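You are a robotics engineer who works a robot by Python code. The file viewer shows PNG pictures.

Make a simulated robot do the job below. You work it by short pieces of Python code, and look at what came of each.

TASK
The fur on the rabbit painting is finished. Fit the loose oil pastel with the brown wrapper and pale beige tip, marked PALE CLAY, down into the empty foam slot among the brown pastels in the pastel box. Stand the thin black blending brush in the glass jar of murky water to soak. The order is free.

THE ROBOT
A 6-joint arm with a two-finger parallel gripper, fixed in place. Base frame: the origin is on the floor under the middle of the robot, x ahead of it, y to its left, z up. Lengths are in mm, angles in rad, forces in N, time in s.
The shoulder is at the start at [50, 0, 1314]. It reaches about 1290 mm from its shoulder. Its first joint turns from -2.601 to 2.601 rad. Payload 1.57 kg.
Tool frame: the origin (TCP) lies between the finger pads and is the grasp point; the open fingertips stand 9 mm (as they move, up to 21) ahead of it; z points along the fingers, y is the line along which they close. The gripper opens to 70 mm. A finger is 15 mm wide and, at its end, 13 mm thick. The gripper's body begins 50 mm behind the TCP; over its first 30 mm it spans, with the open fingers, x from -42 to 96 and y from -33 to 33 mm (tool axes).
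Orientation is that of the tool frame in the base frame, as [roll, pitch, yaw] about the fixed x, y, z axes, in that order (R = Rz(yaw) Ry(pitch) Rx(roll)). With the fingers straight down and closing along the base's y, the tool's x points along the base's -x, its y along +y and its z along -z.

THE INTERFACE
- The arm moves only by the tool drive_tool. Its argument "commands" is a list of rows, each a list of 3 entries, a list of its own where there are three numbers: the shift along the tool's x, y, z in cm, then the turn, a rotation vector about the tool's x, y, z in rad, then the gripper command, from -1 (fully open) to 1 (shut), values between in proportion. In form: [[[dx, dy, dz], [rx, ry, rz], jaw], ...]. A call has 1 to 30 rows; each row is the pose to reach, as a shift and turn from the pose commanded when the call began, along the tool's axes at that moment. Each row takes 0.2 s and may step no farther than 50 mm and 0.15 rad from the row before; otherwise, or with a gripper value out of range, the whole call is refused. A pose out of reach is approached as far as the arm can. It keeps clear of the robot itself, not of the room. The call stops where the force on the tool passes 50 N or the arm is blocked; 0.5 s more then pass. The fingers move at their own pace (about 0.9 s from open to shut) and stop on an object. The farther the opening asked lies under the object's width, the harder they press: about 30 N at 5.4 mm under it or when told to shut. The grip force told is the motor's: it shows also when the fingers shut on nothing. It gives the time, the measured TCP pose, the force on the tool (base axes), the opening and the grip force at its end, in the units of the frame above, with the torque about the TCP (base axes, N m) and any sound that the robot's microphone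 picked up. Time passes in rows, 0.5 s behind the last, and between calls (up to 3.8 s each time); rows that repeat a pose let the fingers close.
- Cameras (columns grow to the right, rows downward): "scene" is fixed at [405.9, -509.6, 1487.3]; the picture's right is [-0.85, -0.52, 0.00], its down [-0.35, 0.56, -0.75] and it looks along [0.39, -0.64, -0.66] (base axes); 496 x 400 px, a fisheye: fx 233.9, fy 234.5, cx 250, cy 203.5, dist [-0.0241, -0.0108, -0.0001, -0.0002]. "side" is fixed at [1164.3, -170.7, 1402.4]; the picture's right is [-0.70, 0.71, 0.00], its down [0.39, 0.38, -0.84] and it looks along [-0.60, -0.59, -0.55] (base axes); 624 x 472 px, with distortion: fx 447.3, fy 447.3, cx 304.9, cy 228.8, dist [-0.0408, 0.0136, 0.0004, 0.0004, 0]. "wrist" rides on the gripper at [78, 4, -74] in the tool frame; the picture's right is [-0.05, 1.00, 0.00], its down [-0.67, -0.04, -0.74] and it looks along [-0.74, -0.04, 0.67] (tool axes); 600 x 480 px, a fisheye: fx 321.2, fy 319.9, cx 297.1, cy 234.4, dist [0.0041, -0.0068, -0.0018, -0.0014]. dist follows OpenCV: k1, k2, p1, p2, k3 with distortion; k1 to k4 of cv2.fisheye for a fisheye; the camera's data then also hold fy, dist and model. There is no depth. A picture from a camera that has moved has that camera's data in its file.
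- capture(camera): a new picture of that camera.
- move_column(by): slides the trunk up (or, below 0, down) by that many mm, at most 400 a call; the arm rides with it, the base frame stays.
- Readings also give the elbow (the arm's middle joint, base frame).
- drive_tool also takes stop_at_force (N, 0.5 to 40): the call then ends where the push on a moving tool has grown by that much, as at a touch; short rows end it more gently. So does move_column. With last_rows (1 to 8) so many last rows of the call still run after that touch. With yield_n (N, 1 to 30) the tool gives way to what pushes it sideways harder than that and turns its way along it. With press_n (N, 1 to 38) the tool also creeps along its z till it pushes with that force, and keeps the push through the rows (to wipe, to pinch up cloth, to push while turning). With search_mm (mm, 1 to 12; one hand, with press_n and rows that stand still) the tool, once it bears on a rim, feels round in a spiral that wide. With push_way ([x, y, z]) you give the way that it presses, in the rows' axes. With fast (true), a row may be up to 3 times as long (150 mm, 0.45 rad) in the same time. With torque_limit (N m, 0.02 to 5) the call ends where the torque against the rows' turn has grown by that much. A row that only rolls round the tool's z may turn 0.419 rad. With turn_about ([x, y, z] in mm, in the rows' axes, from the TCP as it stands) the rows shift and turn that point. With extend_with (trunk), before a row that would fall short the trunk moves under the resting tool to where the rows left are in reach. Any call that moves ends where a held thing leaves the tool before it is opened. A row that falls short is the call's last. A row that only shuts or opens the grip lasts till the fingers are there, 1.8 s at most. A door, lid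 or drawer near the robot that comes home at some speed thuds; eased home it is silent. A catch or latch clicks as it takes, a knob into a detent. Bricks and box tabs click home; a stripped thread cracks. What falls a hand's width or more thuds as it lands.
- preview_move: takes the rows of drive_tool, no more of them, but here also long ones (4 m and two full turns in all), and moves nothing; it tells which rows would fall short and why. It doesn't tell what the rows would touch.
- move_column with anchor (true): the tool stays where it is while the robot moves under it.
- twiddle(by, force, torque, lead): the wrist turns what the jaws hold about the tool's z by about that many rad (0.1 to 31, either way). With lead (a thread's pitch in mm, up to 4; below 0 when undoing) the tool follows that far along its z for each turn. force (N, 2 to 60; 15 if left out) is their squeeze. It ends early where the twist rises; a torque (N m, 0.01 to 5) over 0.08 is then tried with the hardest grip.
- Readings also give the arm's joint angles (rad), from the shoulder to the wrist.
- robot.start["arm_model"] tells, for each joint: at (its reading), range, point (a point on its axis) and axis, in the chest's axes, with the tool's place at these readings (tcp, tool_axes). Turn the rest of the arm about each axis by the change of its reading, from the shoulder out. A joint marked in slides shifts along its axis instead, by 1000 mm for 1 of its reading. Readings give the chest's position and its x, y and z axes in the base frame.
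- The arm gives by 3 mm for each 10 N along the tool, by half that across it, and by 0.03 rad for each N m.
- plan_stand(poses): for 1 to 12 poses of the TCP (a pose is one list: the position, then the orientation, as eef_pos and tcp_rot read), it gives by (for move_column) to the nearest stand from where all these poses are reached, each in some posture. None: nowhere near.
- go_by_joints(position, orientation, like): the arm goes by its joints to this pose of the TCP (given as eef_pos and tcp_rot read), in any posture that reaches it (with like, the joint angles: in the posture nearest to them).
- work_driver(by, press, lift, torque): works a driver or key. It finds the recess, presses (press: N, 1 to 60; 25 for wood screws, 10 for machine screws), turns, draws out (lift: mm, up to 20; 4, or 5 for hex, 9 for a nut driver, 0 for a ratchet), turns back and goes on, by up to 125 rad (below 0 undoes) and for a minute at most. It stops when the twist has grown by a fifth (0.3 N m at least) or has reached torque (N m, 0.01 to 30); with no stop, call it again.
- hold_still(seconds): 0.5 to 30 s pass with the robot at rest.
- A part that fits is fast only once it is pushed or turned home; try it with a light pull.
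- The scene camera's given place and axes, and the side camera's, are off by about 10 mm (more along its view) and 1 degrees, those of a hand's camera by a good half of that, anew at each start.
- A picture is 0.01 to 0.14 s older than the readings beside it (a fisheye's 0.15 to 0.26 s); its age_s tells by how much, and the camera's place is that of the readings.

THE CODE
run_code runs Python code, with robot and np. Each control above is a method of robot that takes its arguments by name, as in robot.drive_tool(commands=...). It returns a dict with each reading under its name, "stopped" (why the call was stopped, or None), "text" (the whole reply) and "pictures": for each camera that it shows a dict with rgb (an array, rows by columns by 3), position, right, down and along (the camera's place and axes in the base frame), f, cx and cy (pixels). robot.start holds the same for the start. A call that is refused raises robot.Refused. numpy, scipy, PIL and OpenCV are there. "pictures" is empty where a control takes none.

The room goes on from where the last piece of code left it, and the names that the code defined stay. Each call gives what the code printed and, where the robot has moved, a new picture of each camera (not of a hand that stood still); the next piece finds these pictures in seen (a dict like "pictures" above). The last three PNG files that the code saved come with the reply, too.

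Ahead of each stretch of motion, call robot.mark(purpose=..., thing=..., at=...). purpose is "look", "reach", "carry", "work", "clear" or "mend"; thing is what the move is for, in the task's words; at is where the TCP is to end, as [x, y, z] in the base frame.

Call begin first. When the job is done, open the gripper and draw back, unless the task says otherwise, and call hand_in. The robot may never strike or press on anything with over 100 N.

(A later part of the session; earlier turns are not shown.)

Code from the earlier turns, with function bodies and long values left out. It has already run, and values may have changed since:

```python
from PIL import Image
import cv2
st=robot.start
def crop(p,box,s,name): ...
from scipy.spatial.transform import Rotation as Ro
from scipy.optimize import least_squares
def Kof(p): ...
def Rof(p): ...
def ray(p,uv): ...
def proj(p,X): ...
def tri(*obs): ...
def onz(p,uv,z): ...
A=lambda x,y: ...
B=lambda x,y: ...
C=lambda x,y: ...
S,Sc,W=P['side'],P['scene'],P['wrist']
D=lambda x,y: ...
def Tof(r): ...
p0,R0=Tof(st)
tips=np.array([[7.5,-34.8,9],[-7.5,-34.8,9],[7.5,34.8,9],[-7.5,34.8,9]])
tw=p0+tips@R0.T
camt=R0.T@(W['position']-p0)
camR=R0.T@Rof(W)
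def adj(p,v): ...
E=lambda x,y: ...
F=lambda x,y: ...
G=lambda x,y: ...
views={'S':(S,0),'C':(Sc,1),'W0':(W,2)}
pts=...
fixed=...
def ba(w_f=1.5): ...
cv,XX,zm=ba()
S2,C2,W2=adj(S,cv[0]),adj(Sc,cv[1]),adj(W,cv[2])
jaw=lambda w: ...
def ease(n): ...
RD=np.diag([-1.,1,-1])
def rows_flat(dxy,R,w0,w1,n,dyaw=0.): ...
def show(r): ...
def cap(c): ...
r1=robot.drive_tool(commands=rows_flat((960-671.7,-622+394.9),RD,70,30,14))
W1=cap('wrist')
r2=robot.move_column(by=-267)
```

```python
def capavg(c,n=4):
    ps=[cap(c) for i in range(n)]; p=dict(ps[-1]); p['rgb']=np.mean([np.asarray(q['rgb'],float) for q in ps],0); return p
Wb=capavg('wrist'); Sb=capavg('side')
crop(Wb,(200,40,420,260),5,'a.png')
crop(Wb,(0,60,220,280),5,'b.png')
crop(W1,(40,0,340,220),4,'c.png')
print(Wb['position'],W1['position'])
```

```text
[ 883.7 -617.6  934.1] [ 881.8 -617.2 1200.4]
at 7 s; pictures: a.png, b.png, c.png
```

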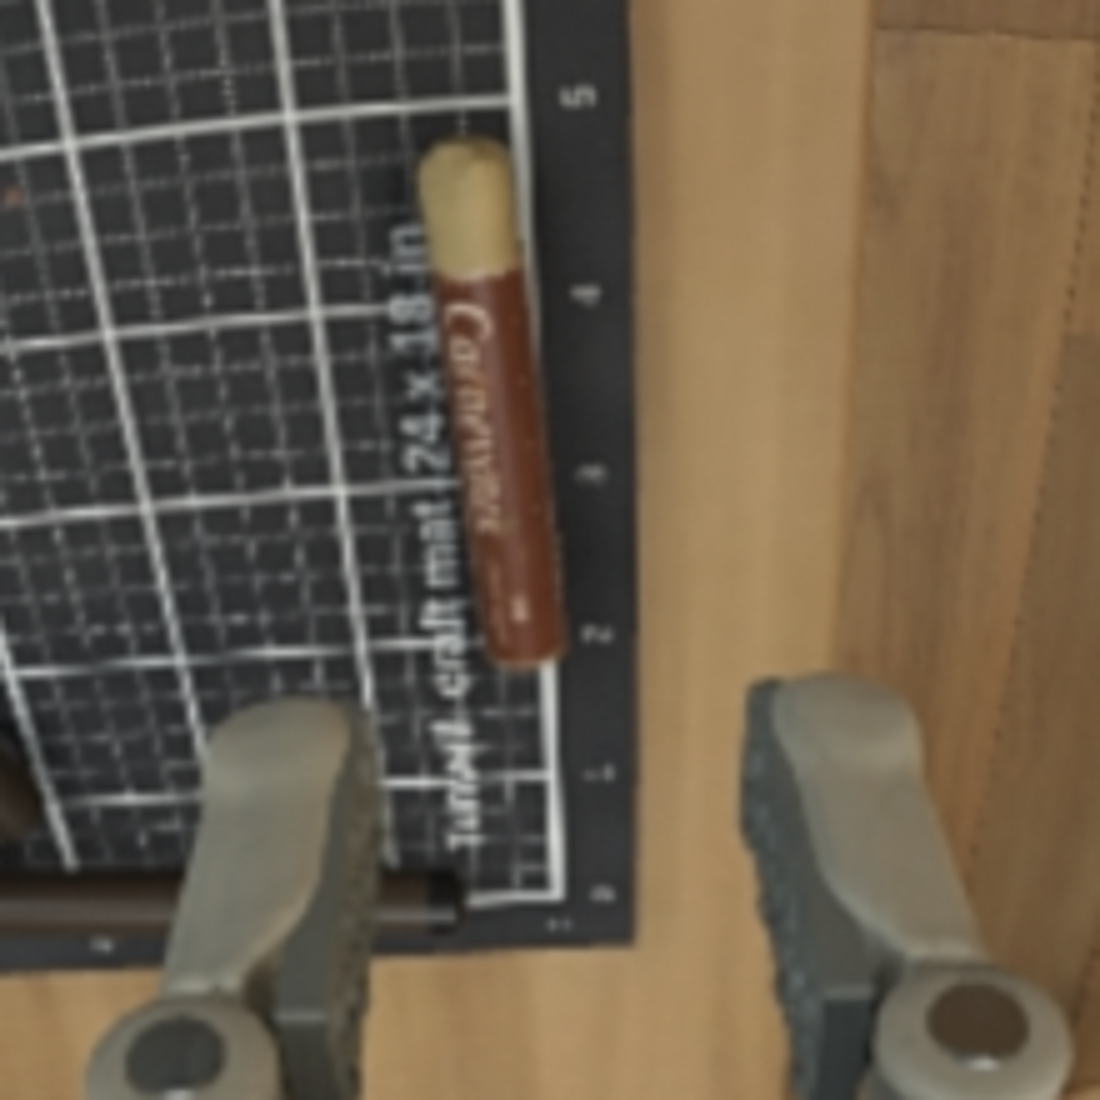

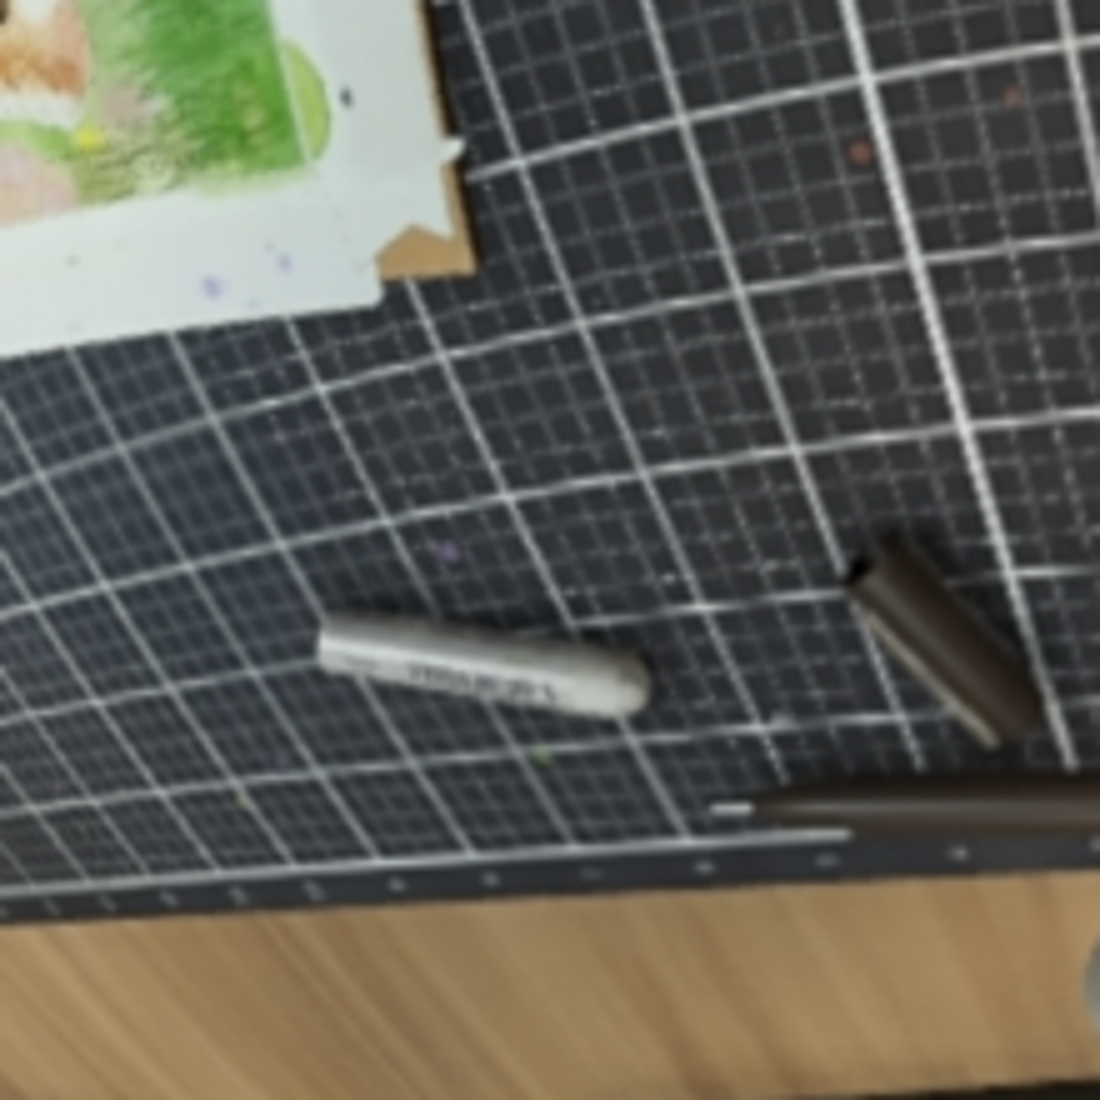

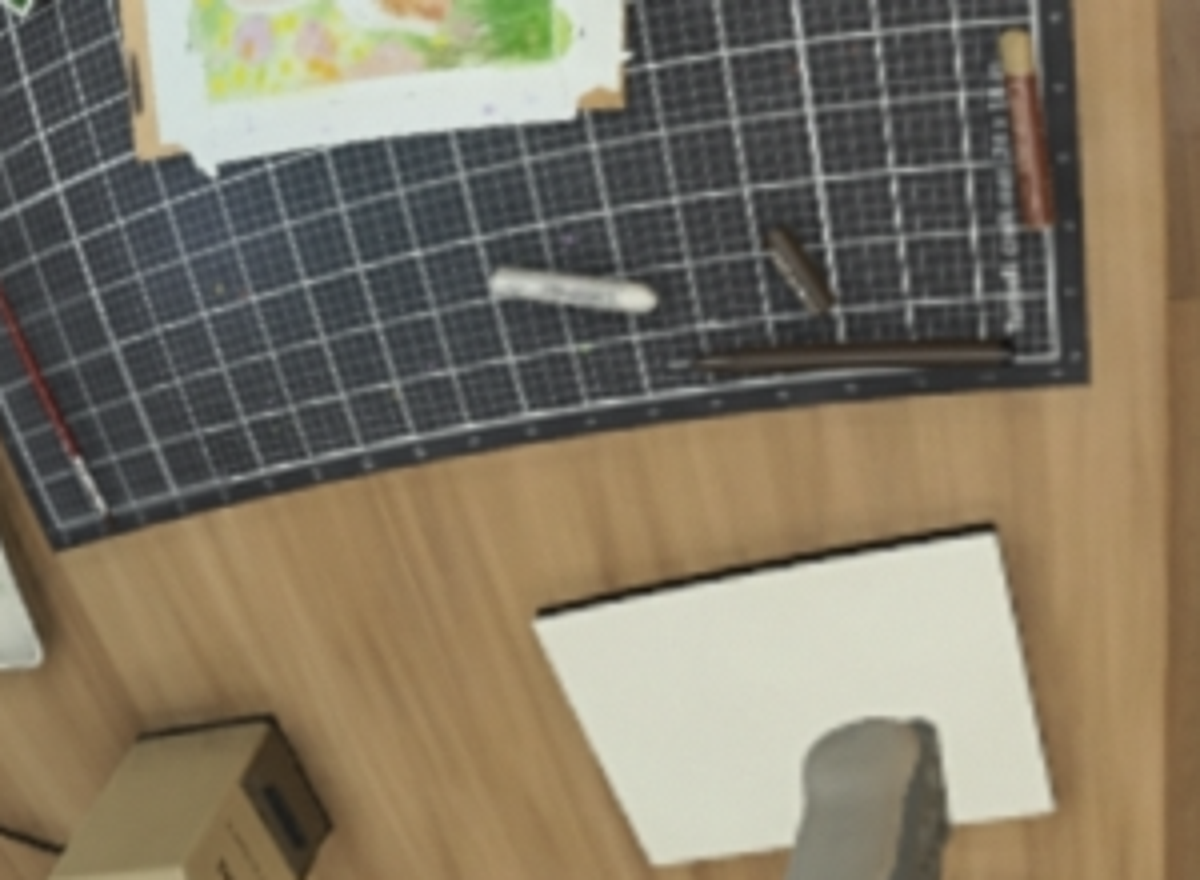

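```python
from scipy.ndimage import map_coordinates
def CR(x0,y0,s): return lambda x,y:(x0+x/s-.5,y0+y/s-.5)
a_,b_,c_=CR(200,40,5),CR(0,60,5),CR(40,0,4)
camt0=np.array([78.,4.5,-74]); camR0=camR.copy()
def wcam(pos,R,v,img=None):
    q=dict(W); q['position']=pos+R@camt0; q['right'],q['down'],q['along']=(R@camR0).T
    if img is not None:q['rgb']=img
    return adj(q,v)
def matpt(m,ij):
    ij=np.atleast_2d(np.array(ij,float)); c,s=np.cos(m[3]),np.sin(m[3]); u=-ij*25.4*m[4]
    return np.c_[m[0]+c*u[:,0]-s*u[:,1],m[1]+s*u[:,0]+c*u[:,1],np.full(len(u),m[2])]
WV={'W0':dict(img=W['rgb'],T=Tof(st)),'W1':dict(img=W1['rgb'],T=Tof(r1)),'Wb':dict(img=Wb['rgb'],T=Tof(r2))}
man={'Wb':[((0,0),a_(558,894)),((1,0),a_(551,775)),((5,0),a_(516,100)),((5,1),a_(290,119)),((5,2),a_(71,146)),((4,1),a_(317,316)),((3,2),a_(148,507)),((2,2),a_(183,660)),((5,5),b_(521,163)),((4,7),b_(322,388)),((3,8),b_(284,545)),((3,3),b_(964,429))],
'W1':[((0,0),c_(1057,357)),((0,18),c_(60,529)),((3,3),c_(817,181)),((5,0),c_(1033,20))],
'S':[((0,0),A(516,799)),((0,18),A(88,233))]}
fing=[((7.5,-34.8,9),E(237,97)),((-7.5,-34.8,9),E(263,178)),((7.5,34.8,9),E(797,72)),((-7.5,34.8,9),E(780,153))]
fing2=[((7.5,-14.75),a_(366,703)),((-7.5,-14.75),a_(386,835)),((7.5,14.75),a_(750,684)),((-7.5,14.75),a_(742,822))]
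lines={}
sol=dict(cv=cv.copy(),m=np.array([1054,-616,766,0,1.]),dv={},ztip=19.)
def cams_of(cv,dv):
    cams={'S':adj(S,cv[0]),'C':adj(Sc,cv[1])}
    for k,w in WV.items():
        d=dv.get(k,np.zeros(6)); cams[k]=wcam(w['T'][0]+d[:3],Ro.from_rotvec(d[3:]).as_matrix()@w['T'][1],cv[2],w['img'])
    return cams
def ba2(verbose=True):
    ks=list(WV); names=list(pts); c0=cams_of(sol['cv'],sol['dv'])
    X0=np.array([tri(*[(c0[v],uv) for v,uv in pts[n].items()])[0] for n in names]); n1=24+6*len(ks)
    def res(x):
        cv=x[:18].reshape(3,6); m=x[18:23]; dv=dict(zip(ks,x[24:n1].reshape(-1,6))); X=x[n1:].reshape(-1,3)
        cams=cams_of(cv,dv); r=[]
        for v in cams:
            idx=[i for i,n in enumerate(names) if v in pts[n]]
            if idx: r+=list(((proj(cams[v],X[idx])-[pts[names[i]][v] for i in idx])/0.8).ravel())
        for v,l in man.items(): r+=list(((proj(cams[v],matpt(m,[a for a,b in l]))-[b for a,b in l])/0.5).ravel())
        for v,(ij,uv,nn) in lines.items(): r+=list(((proj(cams[v],matpt(m,ij))-uv)*nn).sum(1)/0.4)
        ct=wcam(np.zeros(3),np.eye(3),cv[2])
        r+=list(((proj(ct,[a for a,b in fing])-[b for a,b in fing])/1.5).ravel())
        r+=list(((proj(ct,[(*a,x[23]) for a,b in fing2])-[b for a,b in fing2])/1.5).ravel())
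        for v,Xi,uv in fixed[4:]: r+=list((proj(cams[v],Xi)[0]-uv)/1.5)
        for i,s in enumerate((1,1,.55)): r+=list(cv[i]/(s*np.array([7,7,12,.012,.012,.012])))
        for d in dv.values(): r+=list(d/[.7,.7,.5,.002,.002,.002])
        r.append((m[4]-1)/0.01)
        return np.array(r)
    x0=np.r_[sol['cv'].ravel(),sol['m'],sol['ztip'],np.ravel([sol['dv'].get(k,np.zeros(6)) for k in ks]),X0.ravel()]
    o=least_squares(res,x0,loss='soft_l1',x_scale='jac',max_nfev=40); x=o.x
    sd=np.sqrt(np.diag(np.linalg.inv(o.jac.T@o.jac)))
    sol.update(cv=x[:18].reshape(3,6),m=x[18:23],ztip=x[23],dv=dict(zip(ks,x[24:n1].reshape(-1,6))),X=dict(zip(names,x[n1:].reshape(-1,3))))
    if verbose:
        print('rms',np.sqrt(np.mean(o.fun**2)),'m',x[18:24]*[1,1,1,57.3,100,1],sd[18:24]*[1,1,1,57.3,100,1]); print(sol['cv']*[1,1,1,57.3,57.3,57.3])
        for k,d in sol['dv'].items(): print(k,d*[1,1,1,1e3,1e3,1e3])
    return cams_of(sol['cv'],sol['dv'])
def findlines(cam,m,rng=2.0):
    g=np.asarray(cam['rgb'],float).mean(2); IJ=[];UV=[];N=[]
    segs=[((i,j+.5),(0,1)) for i in range(25) for j in range(18)]+[((i+.5,j),(1,0)) for i in range(24) for j in range(19)]
    for c,t in segs:
        c=np.array(c,float);t=np.array(t,float); X=matpt(m,[c,c-.3*t,c+.3*t,c+t[::-1]])
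        if (X[0]-cam['position'])@cam['along']<30: continue
        u=proj(cam,X)
        if not(8<u[0,0]<g.shape[1]-8 and 8<u[0,1]<g.shape[0]-8): continue
        d=u[2]-u[1]; n=np.array([-d[1],d[0]])/np.linalg.norm(d)
        if abs((u[3]-u[0])@n)<6: continue
        s=np.arange(-rng-1.5,rng+1.51,.1); q=u[0]+np.linspace(-.5,.5,9)[:,None,None]*d+s[None,:,None]*n
        pr=map_coordinates(g,[q[...,1],q[...,0]],order=1).mean(0); k=pr.argmax()
        if abs(s[k])>rng: continue
        lo=max(pr[:k].min(),pr[k:].min())
        if pr[k]-lo<22 or lo>110: continue
        w=np.clip(pr-(lo+pr[k])/2,0,None)*(abs(s-s[k])<2); IJ.append(c);UV.append(u[0]+n*(w@s)/w.sum());N.append(n)
    return np.array(IJ),np.array(UV),np.array(N)
cams=ba2()
for it in range(2):
    for k in ('S','W0','W1','Wb'): lines[k]=findlines(cams[k],sol['m']); print(k,len(lines[k][0]))
    cams=ba2(it==1)
zm=sol['m'][2]
for z in (5.5,):
  for l,r_ in (((418,190),(516,180)),((433,280),(526,272)),((484,650),(567,645))):
    L,R_=onz(cams['Wb'],a_(*l),zm+z),onz(cams['Wb'],a_(*r_),zm+z); print((L+R_)/2,np.linalg.norm(L-R_))
print(onz(cams['Wb'],a_(463,137),zm+3),onz(cams['Wb'],a_(526,668),zm+11))
print(sol['X'])
```

```text
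rms 0.3605326808711345 m [1056.93 -620.08  759.16    0.32   99.95   20.03] [1.5  1.05 1.44 0.27 0.55 0.69]
[[-1.87 -0.47  3.01 -0.03 -0.24 -0.13]
 [-1.41  3.62 -3.61 -0.67  0.07  0.3 ]
 [-6.33 -1.29 -7.25 -0.17 -0.03  0.39]]
W0 [-0.03 -0.05  0.05 -0.89 -0.17 -0.05]
W1 [-0.06  0.65 -0.02  1.7   0.1  -0.16]
Wb [ 0.08 -0.57 -0.02 -0.34 -0.18  0.23]
S 481
W0 222
W1 208
Wb 124
S 486
W0 226
W1 208
Wb 124
rms 0.7351439574068201 m [1055.74 -620.49  760.79    0.22   99.8    20.04] [1.02 1.18 1.05 0.17 0.21 0.7 ]
[[-3.46  3.31  5.94  0.25 -0.18  0.03]
 [-0.76  3.42 -3.17 -0.63  0.07  0.28]
 [-6.12 -1.26 -8.17 -0.2  -0.12  0.36]]
W0 [-0.32  0.06  0.02 -0.71 -0.79  0.22]
W1 [-0.03  1.35  0.11  0.59  0.63 -0.55]
Wb [ 0.05 -0.86  0.06  0.16 -0.14  0.26]
[ 937.1  -627.05  766.29] 10.82694921666433
[ 948.53 -626.36  766.29] 10.58284184188129
[1002.54 -623.53  766.29] 11.051305022959406
[ 932.14 -627.17  763.79] [1001.83 -623.55  771.79]
{'mNL': array([1067.25, -607.81,  759.29]), 'mFL': array([ 1069.91, -1089.35,   759.39]), 'mFR': array([  436.  , -1093.22,   759.34]), 'mNR': array([ 434.75, -609.59,  760.97]), 'b1': array([ 704.98, -940.61,  784.93]), 'b2': array([ 447.28, -944.55,  783.63]), 'b3': array([ 447.25, -713.48,  785.27]), 'b4': array([ 704.71, -712.31,  785.84]), 'red': array([ 774.71, -982.45,  771.39]), 'grn': array([ 811.85, -981.94,  770.54]), 'tan': array([ 737.6 , -974.11,  771.98]), 'pc1': array([ 940.98, -758.04,  764.02]), 'pc2': array([ 794.47, -733.73,  762.45]), 'pc3': array([ 761.25, -928.03,  764.83]), 'pc4': array([ 907.1 , -957.78,  763.12]), 'white': array([1006.35, -789.62,  768.11])}
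at 7 s; pictures: none, as the robot has not moved
```

```python
Rz=lambda a:Ro.from_rotvec([0,0,a]).as_matrix()
robot.mark(purpose='reach',thing='PALE CLAY oil pastel',at=[961,-625.7,784.6])
r=robot.drive_tool(commands=rows_flat((1.3,-5.0),RD,30,30,2,0.0536)); show(r)
Rc=Rz(0.0536)@RD
r3=robot.move_column(by=-75.5,stop_at_force=6); show(r3)
Wc=capavg('wrist'); crop(Wc,(200,80,420,300),5,'a.png')
```

```text
{'stopped': None, 't': 7.8, 'eef_pos': [960.9, -625.9, 860.3], 'tcp_rot': [-3.136, 0.001, -3.087], 'contact_force': [0.4, 0.2, -0.2], 'torque': [0.0, 0.01, -0.01], 'width': 29.5, 'grip_force': 0.2, 'joint angles': [0.602, 0.0, 0.311, 0.314, -0.003, -1.567, -0.656], 'chest position': [0.6, -0.2, 1047.0], 'trunk travel left (down, up)': [-542.0, 428.0]}
{'stopped': None, 't': 13.3, 'eef_pos': [962.0, -625.3, 783.7], 'tcp_rot': [-3.137, 0.0, -3.088], 'contact_force': [-0.2, 0.3, 0.5], 'torque': [0.02, 0.05, -0.05], 'width': 29.5, 'grip_force': 0.1, 'joint angles': [0.602, 0.0, 0.311, 0.314, -0.002, -1.571, -0.654], 'chest position': [-0.2, -0.7, 972.2], 'trunk travel left (down, up)': [-466.0, 504.0]}
at 13 s; pictures: scene, wrist, side, a.png
```

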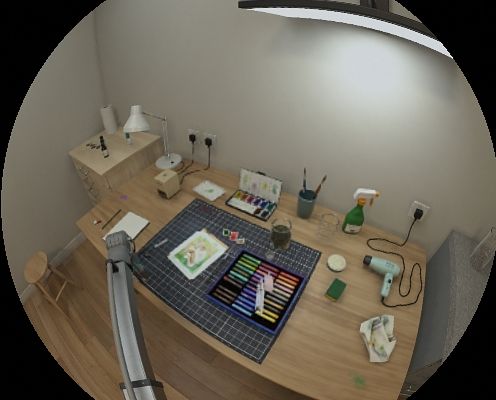

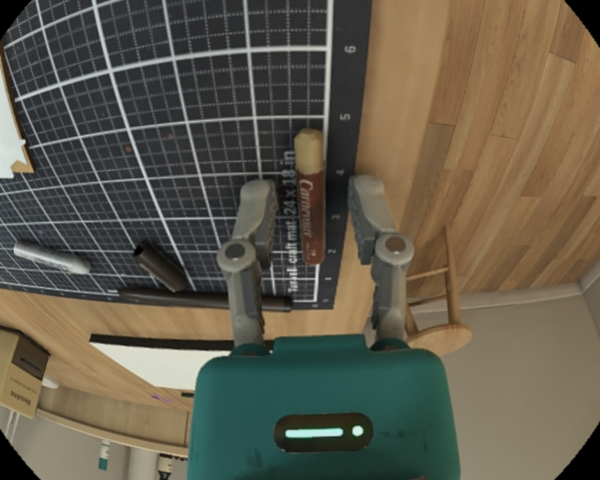

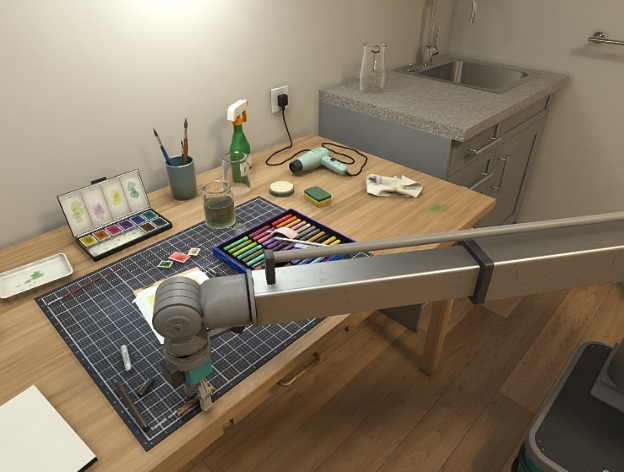

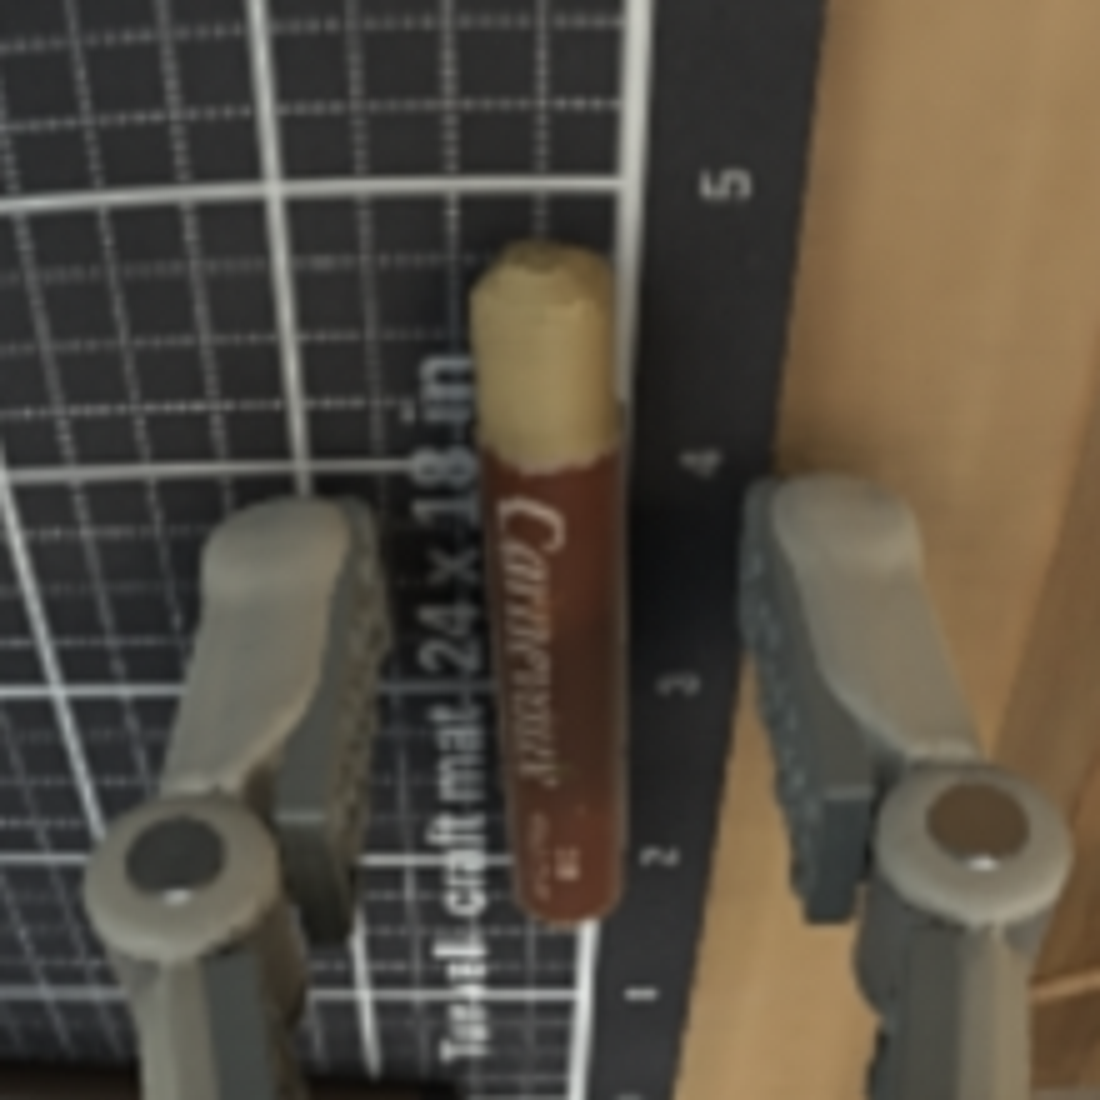

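```python
def addview(k,p,r,rngs=(4,2)):
    global cams
    WV[k]=dict(img=p['rgb'],T=Tof(r)); cams=cams_of(sol['cv'],sol['dv'])
    for i,g in enumerate(rngs):
        lines[k]=findlines(cams[k],sol['m'],g); print(k,len(lines[k][0])); cams=ba2(i==len(rngs)-1)
    d=sol['dv'][k]; return WV[k]['T'][0]+d[:3],Ro.from_rotvec(d[3:]).as_matrix()@WV[k]['T'][1]
pc,Rcc=addview('Wc',Wc,r3); zm=sol['m'][2]; print(pc,pc[2]-zm)
def ortho(cam,x0,x1,y0,y1,z,s,name=None,gam=1.,step=10):
    xs=np.arange(x0,x1,1/s); ys=np.arange(y0,y1,1/s); Y,X=np.meshgrid(ys,xs)
    u=proj(cam,np.c_[X.ravel(),Y.ravel(),np.full(X.size,z)]).astype('float32').reshape(*X.shape,2)
    im=cv2.remap(np.asarray(cam['rgb'],'float32'),u[...,0],u[...,1],cv2.INTER_CUBIC)
    im=(255*(np.clip(im,0,255)/255)**gam).astype('uint8')
    for x in range(int(np.ceil(x0/step))*step,int(x1),step):
        v=int((x-x0)*s); cv2.line(im,(0,v),(12,v),(255,255,0)); cv2.putText(im,str(x),(14,v+4),0,.4,(255,255,0))
    for y in range(int(np.ceil(y0/step))*step,int(y1),step):
        v=int((y-y0)*s); cv2.line(im,(v,0),(v,12),(255,255,0)); cv2.putText(im,str(y),(v-18,24),0,.4,(255,255,0))
    if name: Image.fromarray(im).save(name)
    return im
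ortho(cams['S'],595,720,-835,-700,782,7,'a.png',.6); ortho(cams['W0'],595,720,-835,-700,782,7,'b.png',.6);
```

```text
Wc 91
Wc 89
rms 0.7169323084175255 m [1056.47 -620.48  759.86    0.27   99.98   20.04] [1.02 0.75 1.12 0.16 0.21 0.7 ]
[[-3.24  3.68  4.93  0.25 -0.21  0.  ]
 [-0.62  3.35 -3.42 -0.62  0.07  0.25]
 [-6.23 -1.23 -8.21 -0.19 -0.08  0.38]]
W0 [-0.54  0.17  0.01 -1.27 -0.81  0.57]
W1 [ 0.23  1.2   0.1   0.15  0.18 -0.04]
Wb [ 0.44 -0.92 -0.5  -0.31 -0.3   0.74]
Wc [-0.56 -0.1   0.91  1.73  0.72 -1.55]
[ 961.44 -625.4   784.61] 24.749921288488736
at 13 s; pictures: a.png, b.png
```

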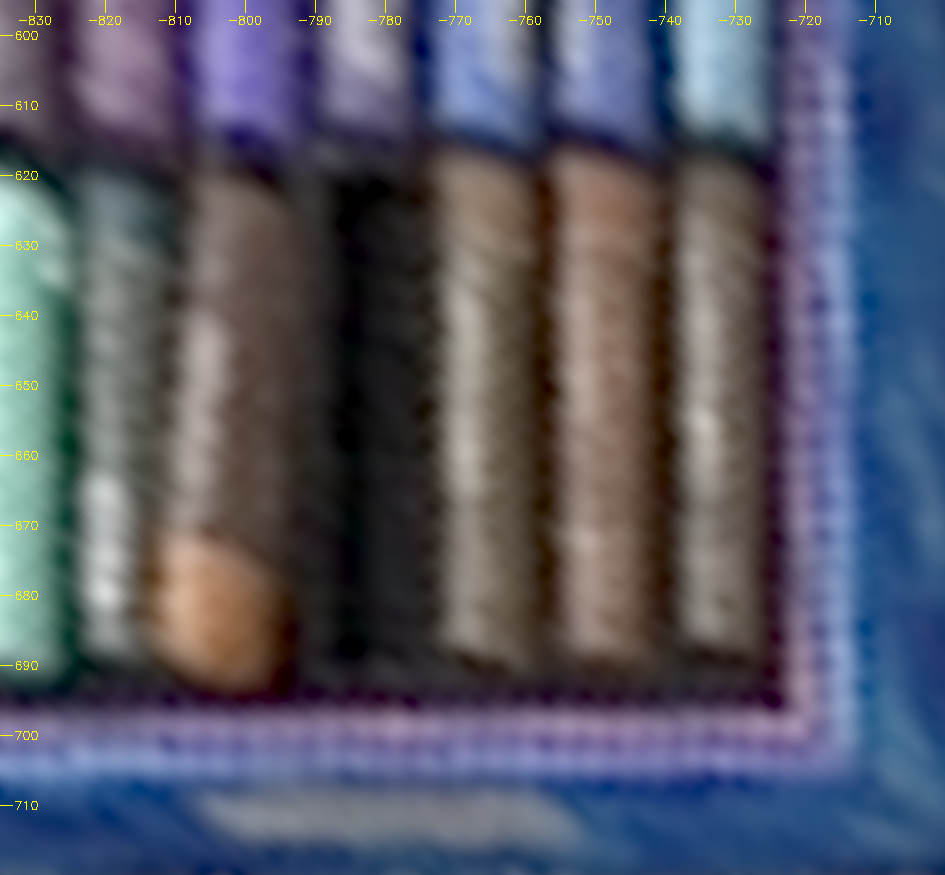

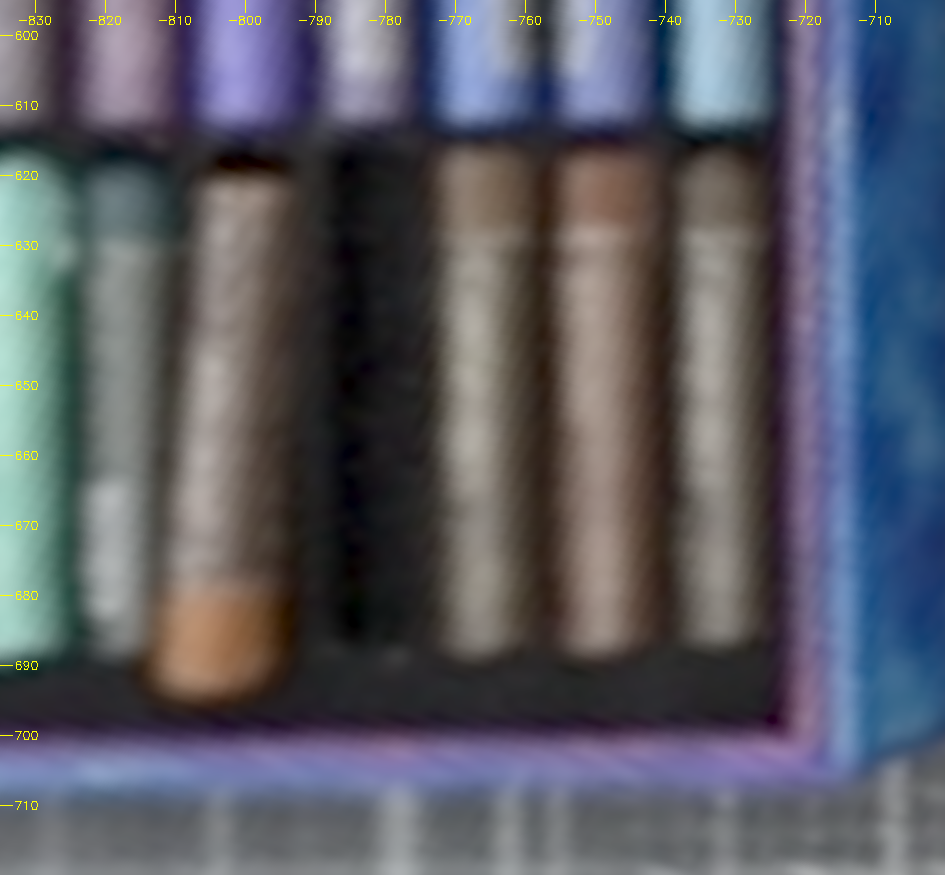

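```python
robot.mark(purpose='reach',thing='PALE CLAY oil pastel',at=[961,-625.5,783.4])
r=robot.move_column(by=-1.2); show(r)
r4=robot.drive_tool(commands=[[[0,0,0],[0,0,0],jaw(8)]]); show(r4)
Wd=capavg('wrist'); crop(Wd,(200,80,420,300),5,'a.png')
```

```text
{'stopped': None, 't': 13.8, 'eef_pos': [961.2, -625.6, 782.5], 'tcp_rot': [-3.137, 0.0, -3.088], 'contact_force': [0.3, 0.5, 0.0], 'torque': [-0.01, -0.02, 0.0], 'width': 29.5, 'grip_force': 0.0, 'joint angles': [0.602, 0.0, 0.311, 0.314, -0.002, -1.571, -0.653], 'chest position': [0.2, 0.2, 970.6], 'trunk travel left (down, up)': [-465.0, 505.0]}
{'stopped': None, 't': 14.6, 'eef_pos': [961.3, -625.5, 782.9], 'tcp_rot': [-3.137, 0.0, -3.088], 'contact_force': [0.3, 1.1, 1.1], 'torque': [-0.02, 0.01, 0.01], 'width': 10.9, 'grip_force': 8.8, 'joint angles': [0.602, 0.0, 0.312, 0.314, -0.002, -1.571, -0.653], 'chest position': [0.0, 0.3, 970.8], 'trunk travel left (down, up)': [-465.0, 505.0]}
at 15 s; pictures: scene, wrist, side, a.png
```

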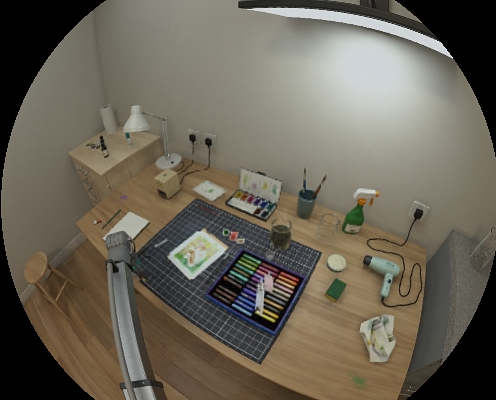

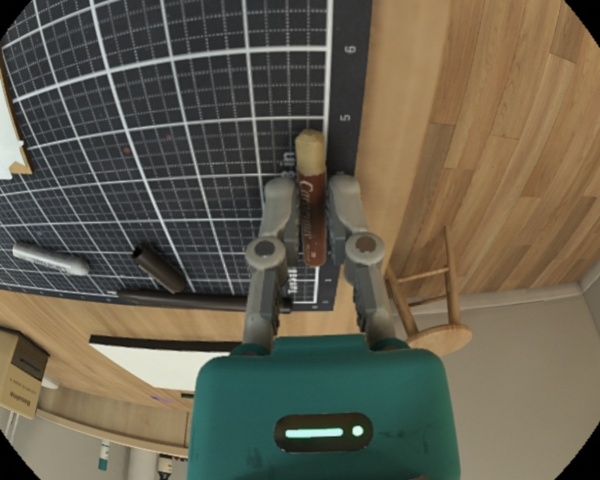

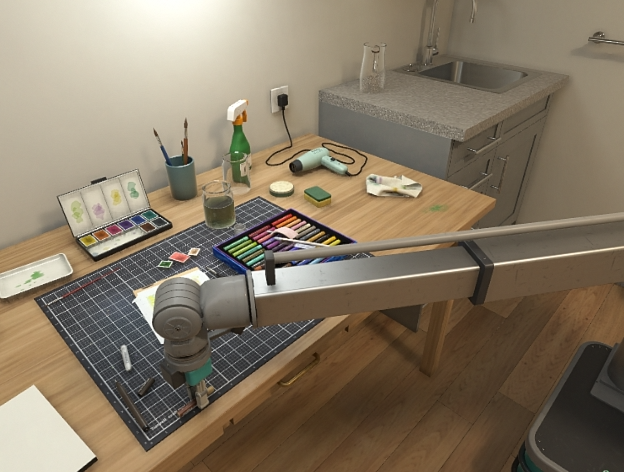

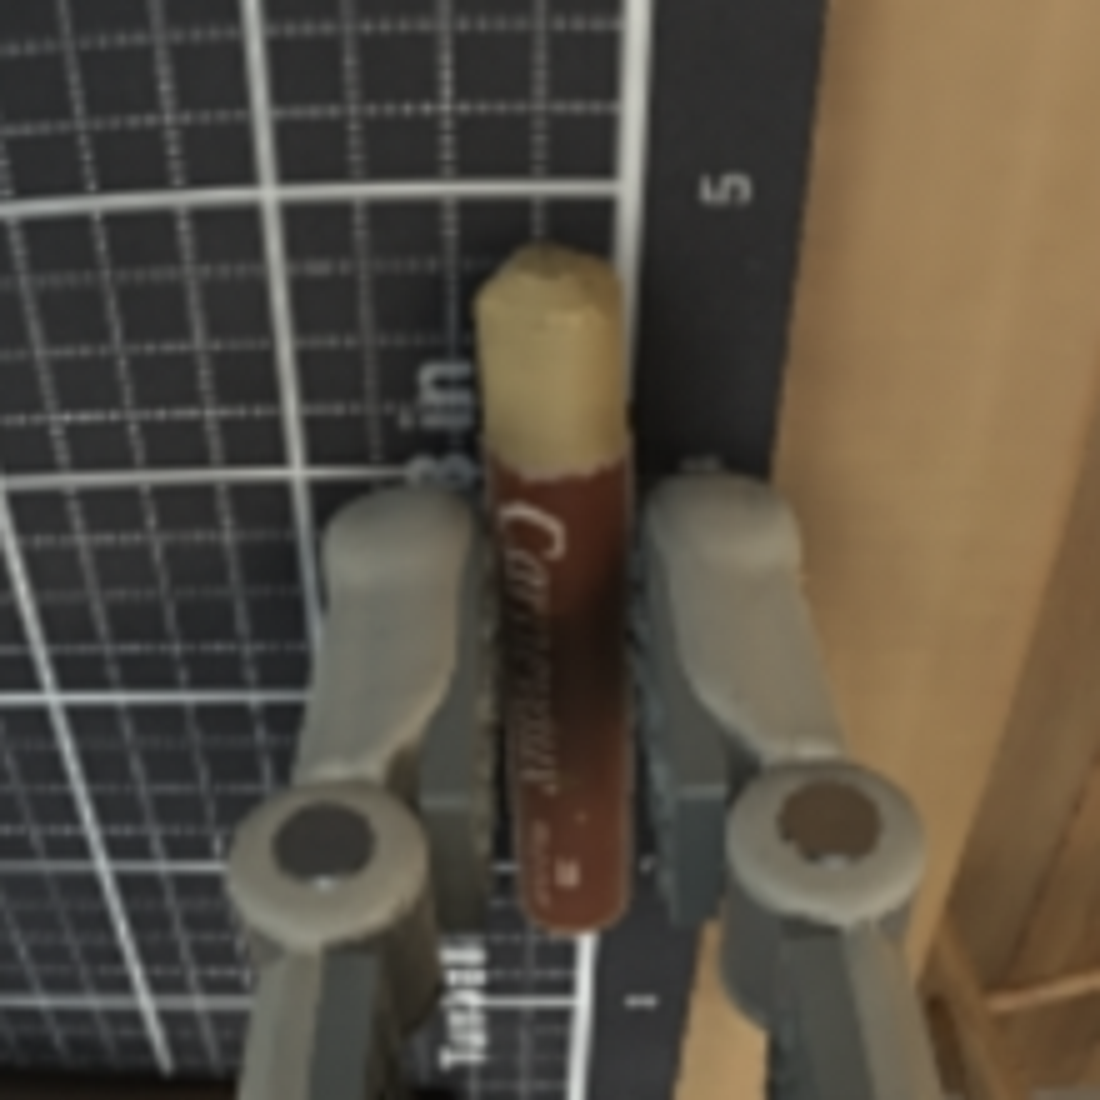

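```python
robot.mark(purpose='carry',thing='PALE CLAY oil pastel',at=[647,-782.3,806])
r=robot.move_column(by=50); show(r)
if r['stopped'] is None and r['width']>9.5:
    r5=robot.drive_tool(commands=rows_flat((647-961.3,-782.3+625.5),Rc,8,8,14,-0.0536+0.005)); show(r5)
    Rc=Rz(0.005)@RD
    We=capavg('wrist',8); crop(We,(200,60,420,280),5,'a.png')
```

```text
{'stopped': None, 't': 15.8, 'eef_pos': [960.7, -626.7, 833.4], 'tcp_rot': [-3.137, 0.0, -3.088], 'contact_force': [0.4, 0.4, 0.0], 'torque': [-0.02, -0.01, -0.01], 'width': 10.9, 'grip_force': 16.1, 'joint angles': [0.602, 0.0, 0.311, 0.314, -0.002, -1.571, -0.654], 'chest position': [0.2, -0.5, 1020.0], 'trunk travel left (down, up)': [-515.0, 455.0]}
{'stopped': None, 't': 19.0, 'eef_pos': [647.0, -783.1, 833.7], 'tcp_rot': [-3.141, -0.002, -3.132], 'contact_force': [0.6, -0.1, -0.1], 'torque': [-0.01, 0.03, -0.03], 'width': 10.9, 'grip_force': 16.6, 'joint angles': [0.918, 0.0, 0.251, 0.253, -0.003, -1.569, -0.929], 'chest position': [0.1, -0.5, 1020.0], 'trunk travel left (down, up)': [-515.0, 455.0]}
at 19 s; pictures: scene, wrist, side, a.png
```

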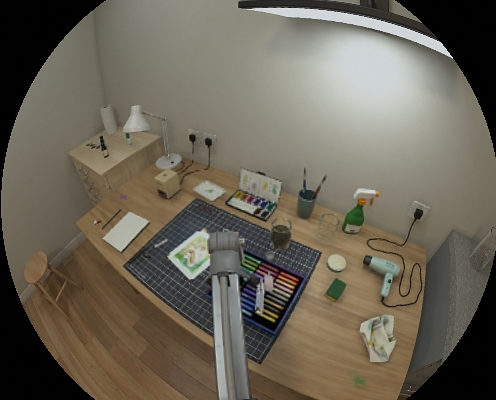

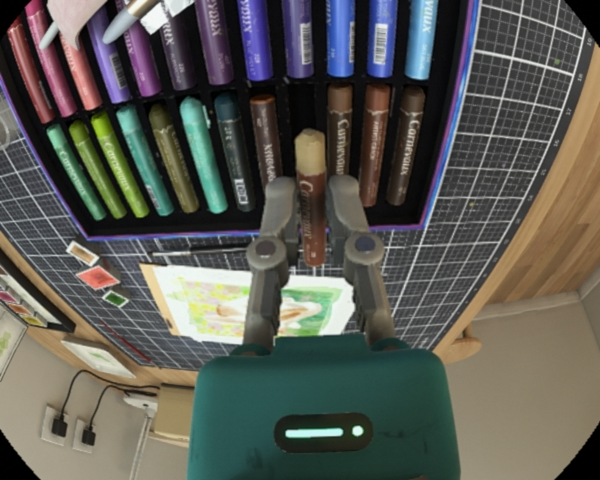

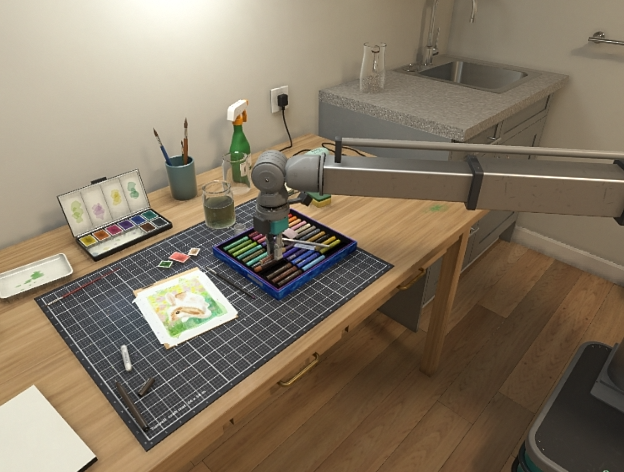

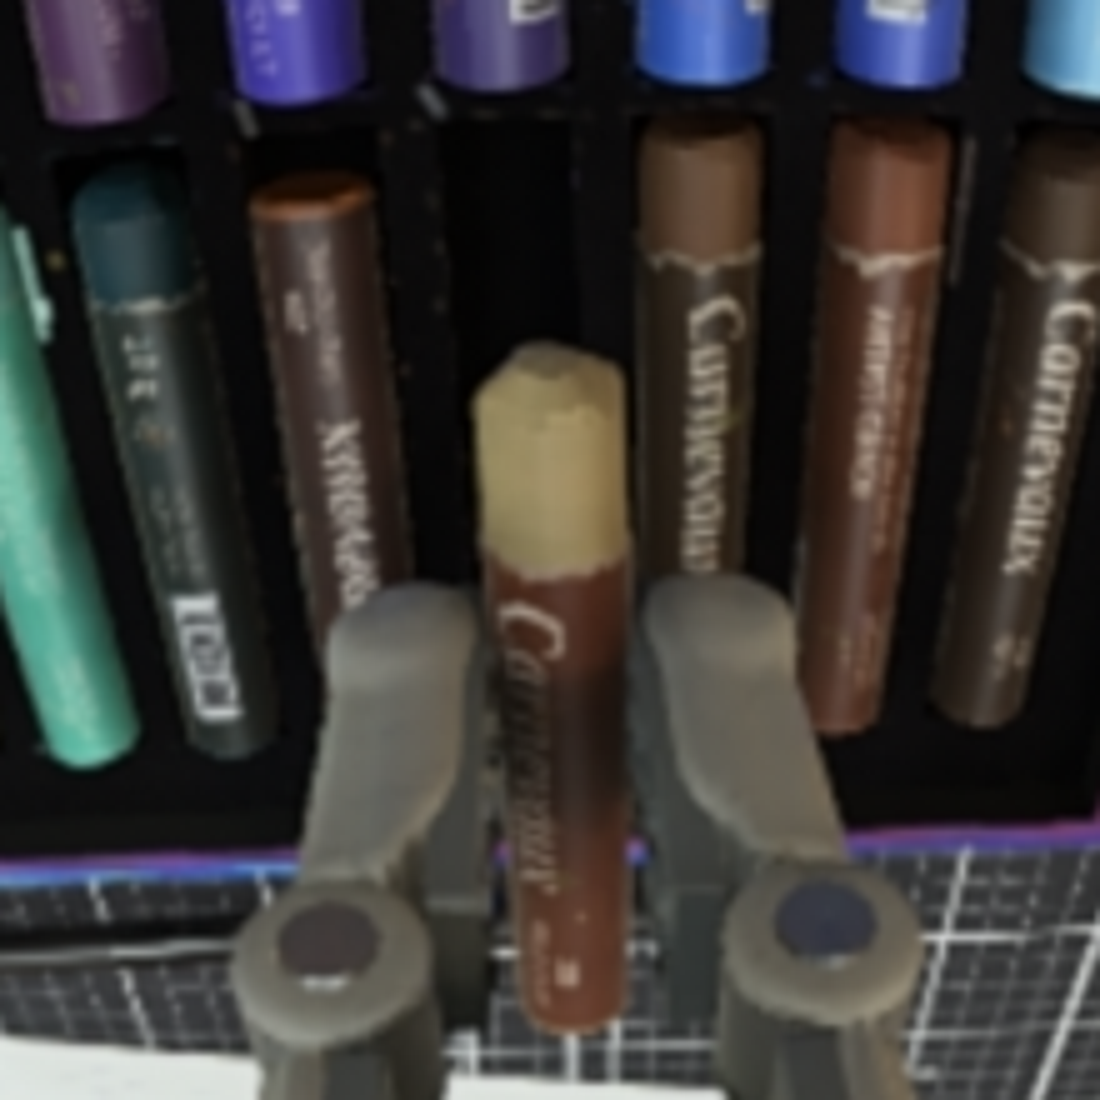

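```python
pe,Re=addview('We',We,r5,(3,2)); zm=sol['m'][2]; print(pe,Ro.from_matrix(Re@RD.T).as_rotvec()*1e3)
Se=capavg('side',8); cS=dict(cams['S']); cS['rgb']=Se['rgb']
ortho(cams['We'],595,720,-835,-700,778,8,'a.png',.45); ortho(cS,595,720,-835,-700,778,8,'b.png',.5)
crop(We,(0,0,300,300),4,'c.png')
```

```text
We 209
We 209
rms 0.7047816050472604 m [1056.44 -620.92  759.77    0.21  100.08   20.04] [0.94 0.86 0.93 0.14 0.17 0.69]
[[-3.7   3.41  4.37  0.25 -0.16  0.04]
 [-0.42  3.41 -4.15 -0.61  0.11  0.28]
 [-6.05 -1.29 -8.13 -0.21 -0.15  0.39]]
W0 [-0.84  0.37  0.12 -0.83 -0.58  0.65]
W1 [ 0.05  1.07  0.22  0.27  0.56 -0.15]
Wb [ 0.18 -1.26 -0.38  0.36  0.05  0.76]
Wc [-0.82 -0.46  0.99  2.48  1.12 -1.48]
We [ 1.2   0.18 -0.34 -1.93 -1.56 -0.11]
[ 648.2  -782.92  833.36] [-2.54  0.45  9.48]
at 19 s; pictures: a.png, b.png, c.png
```

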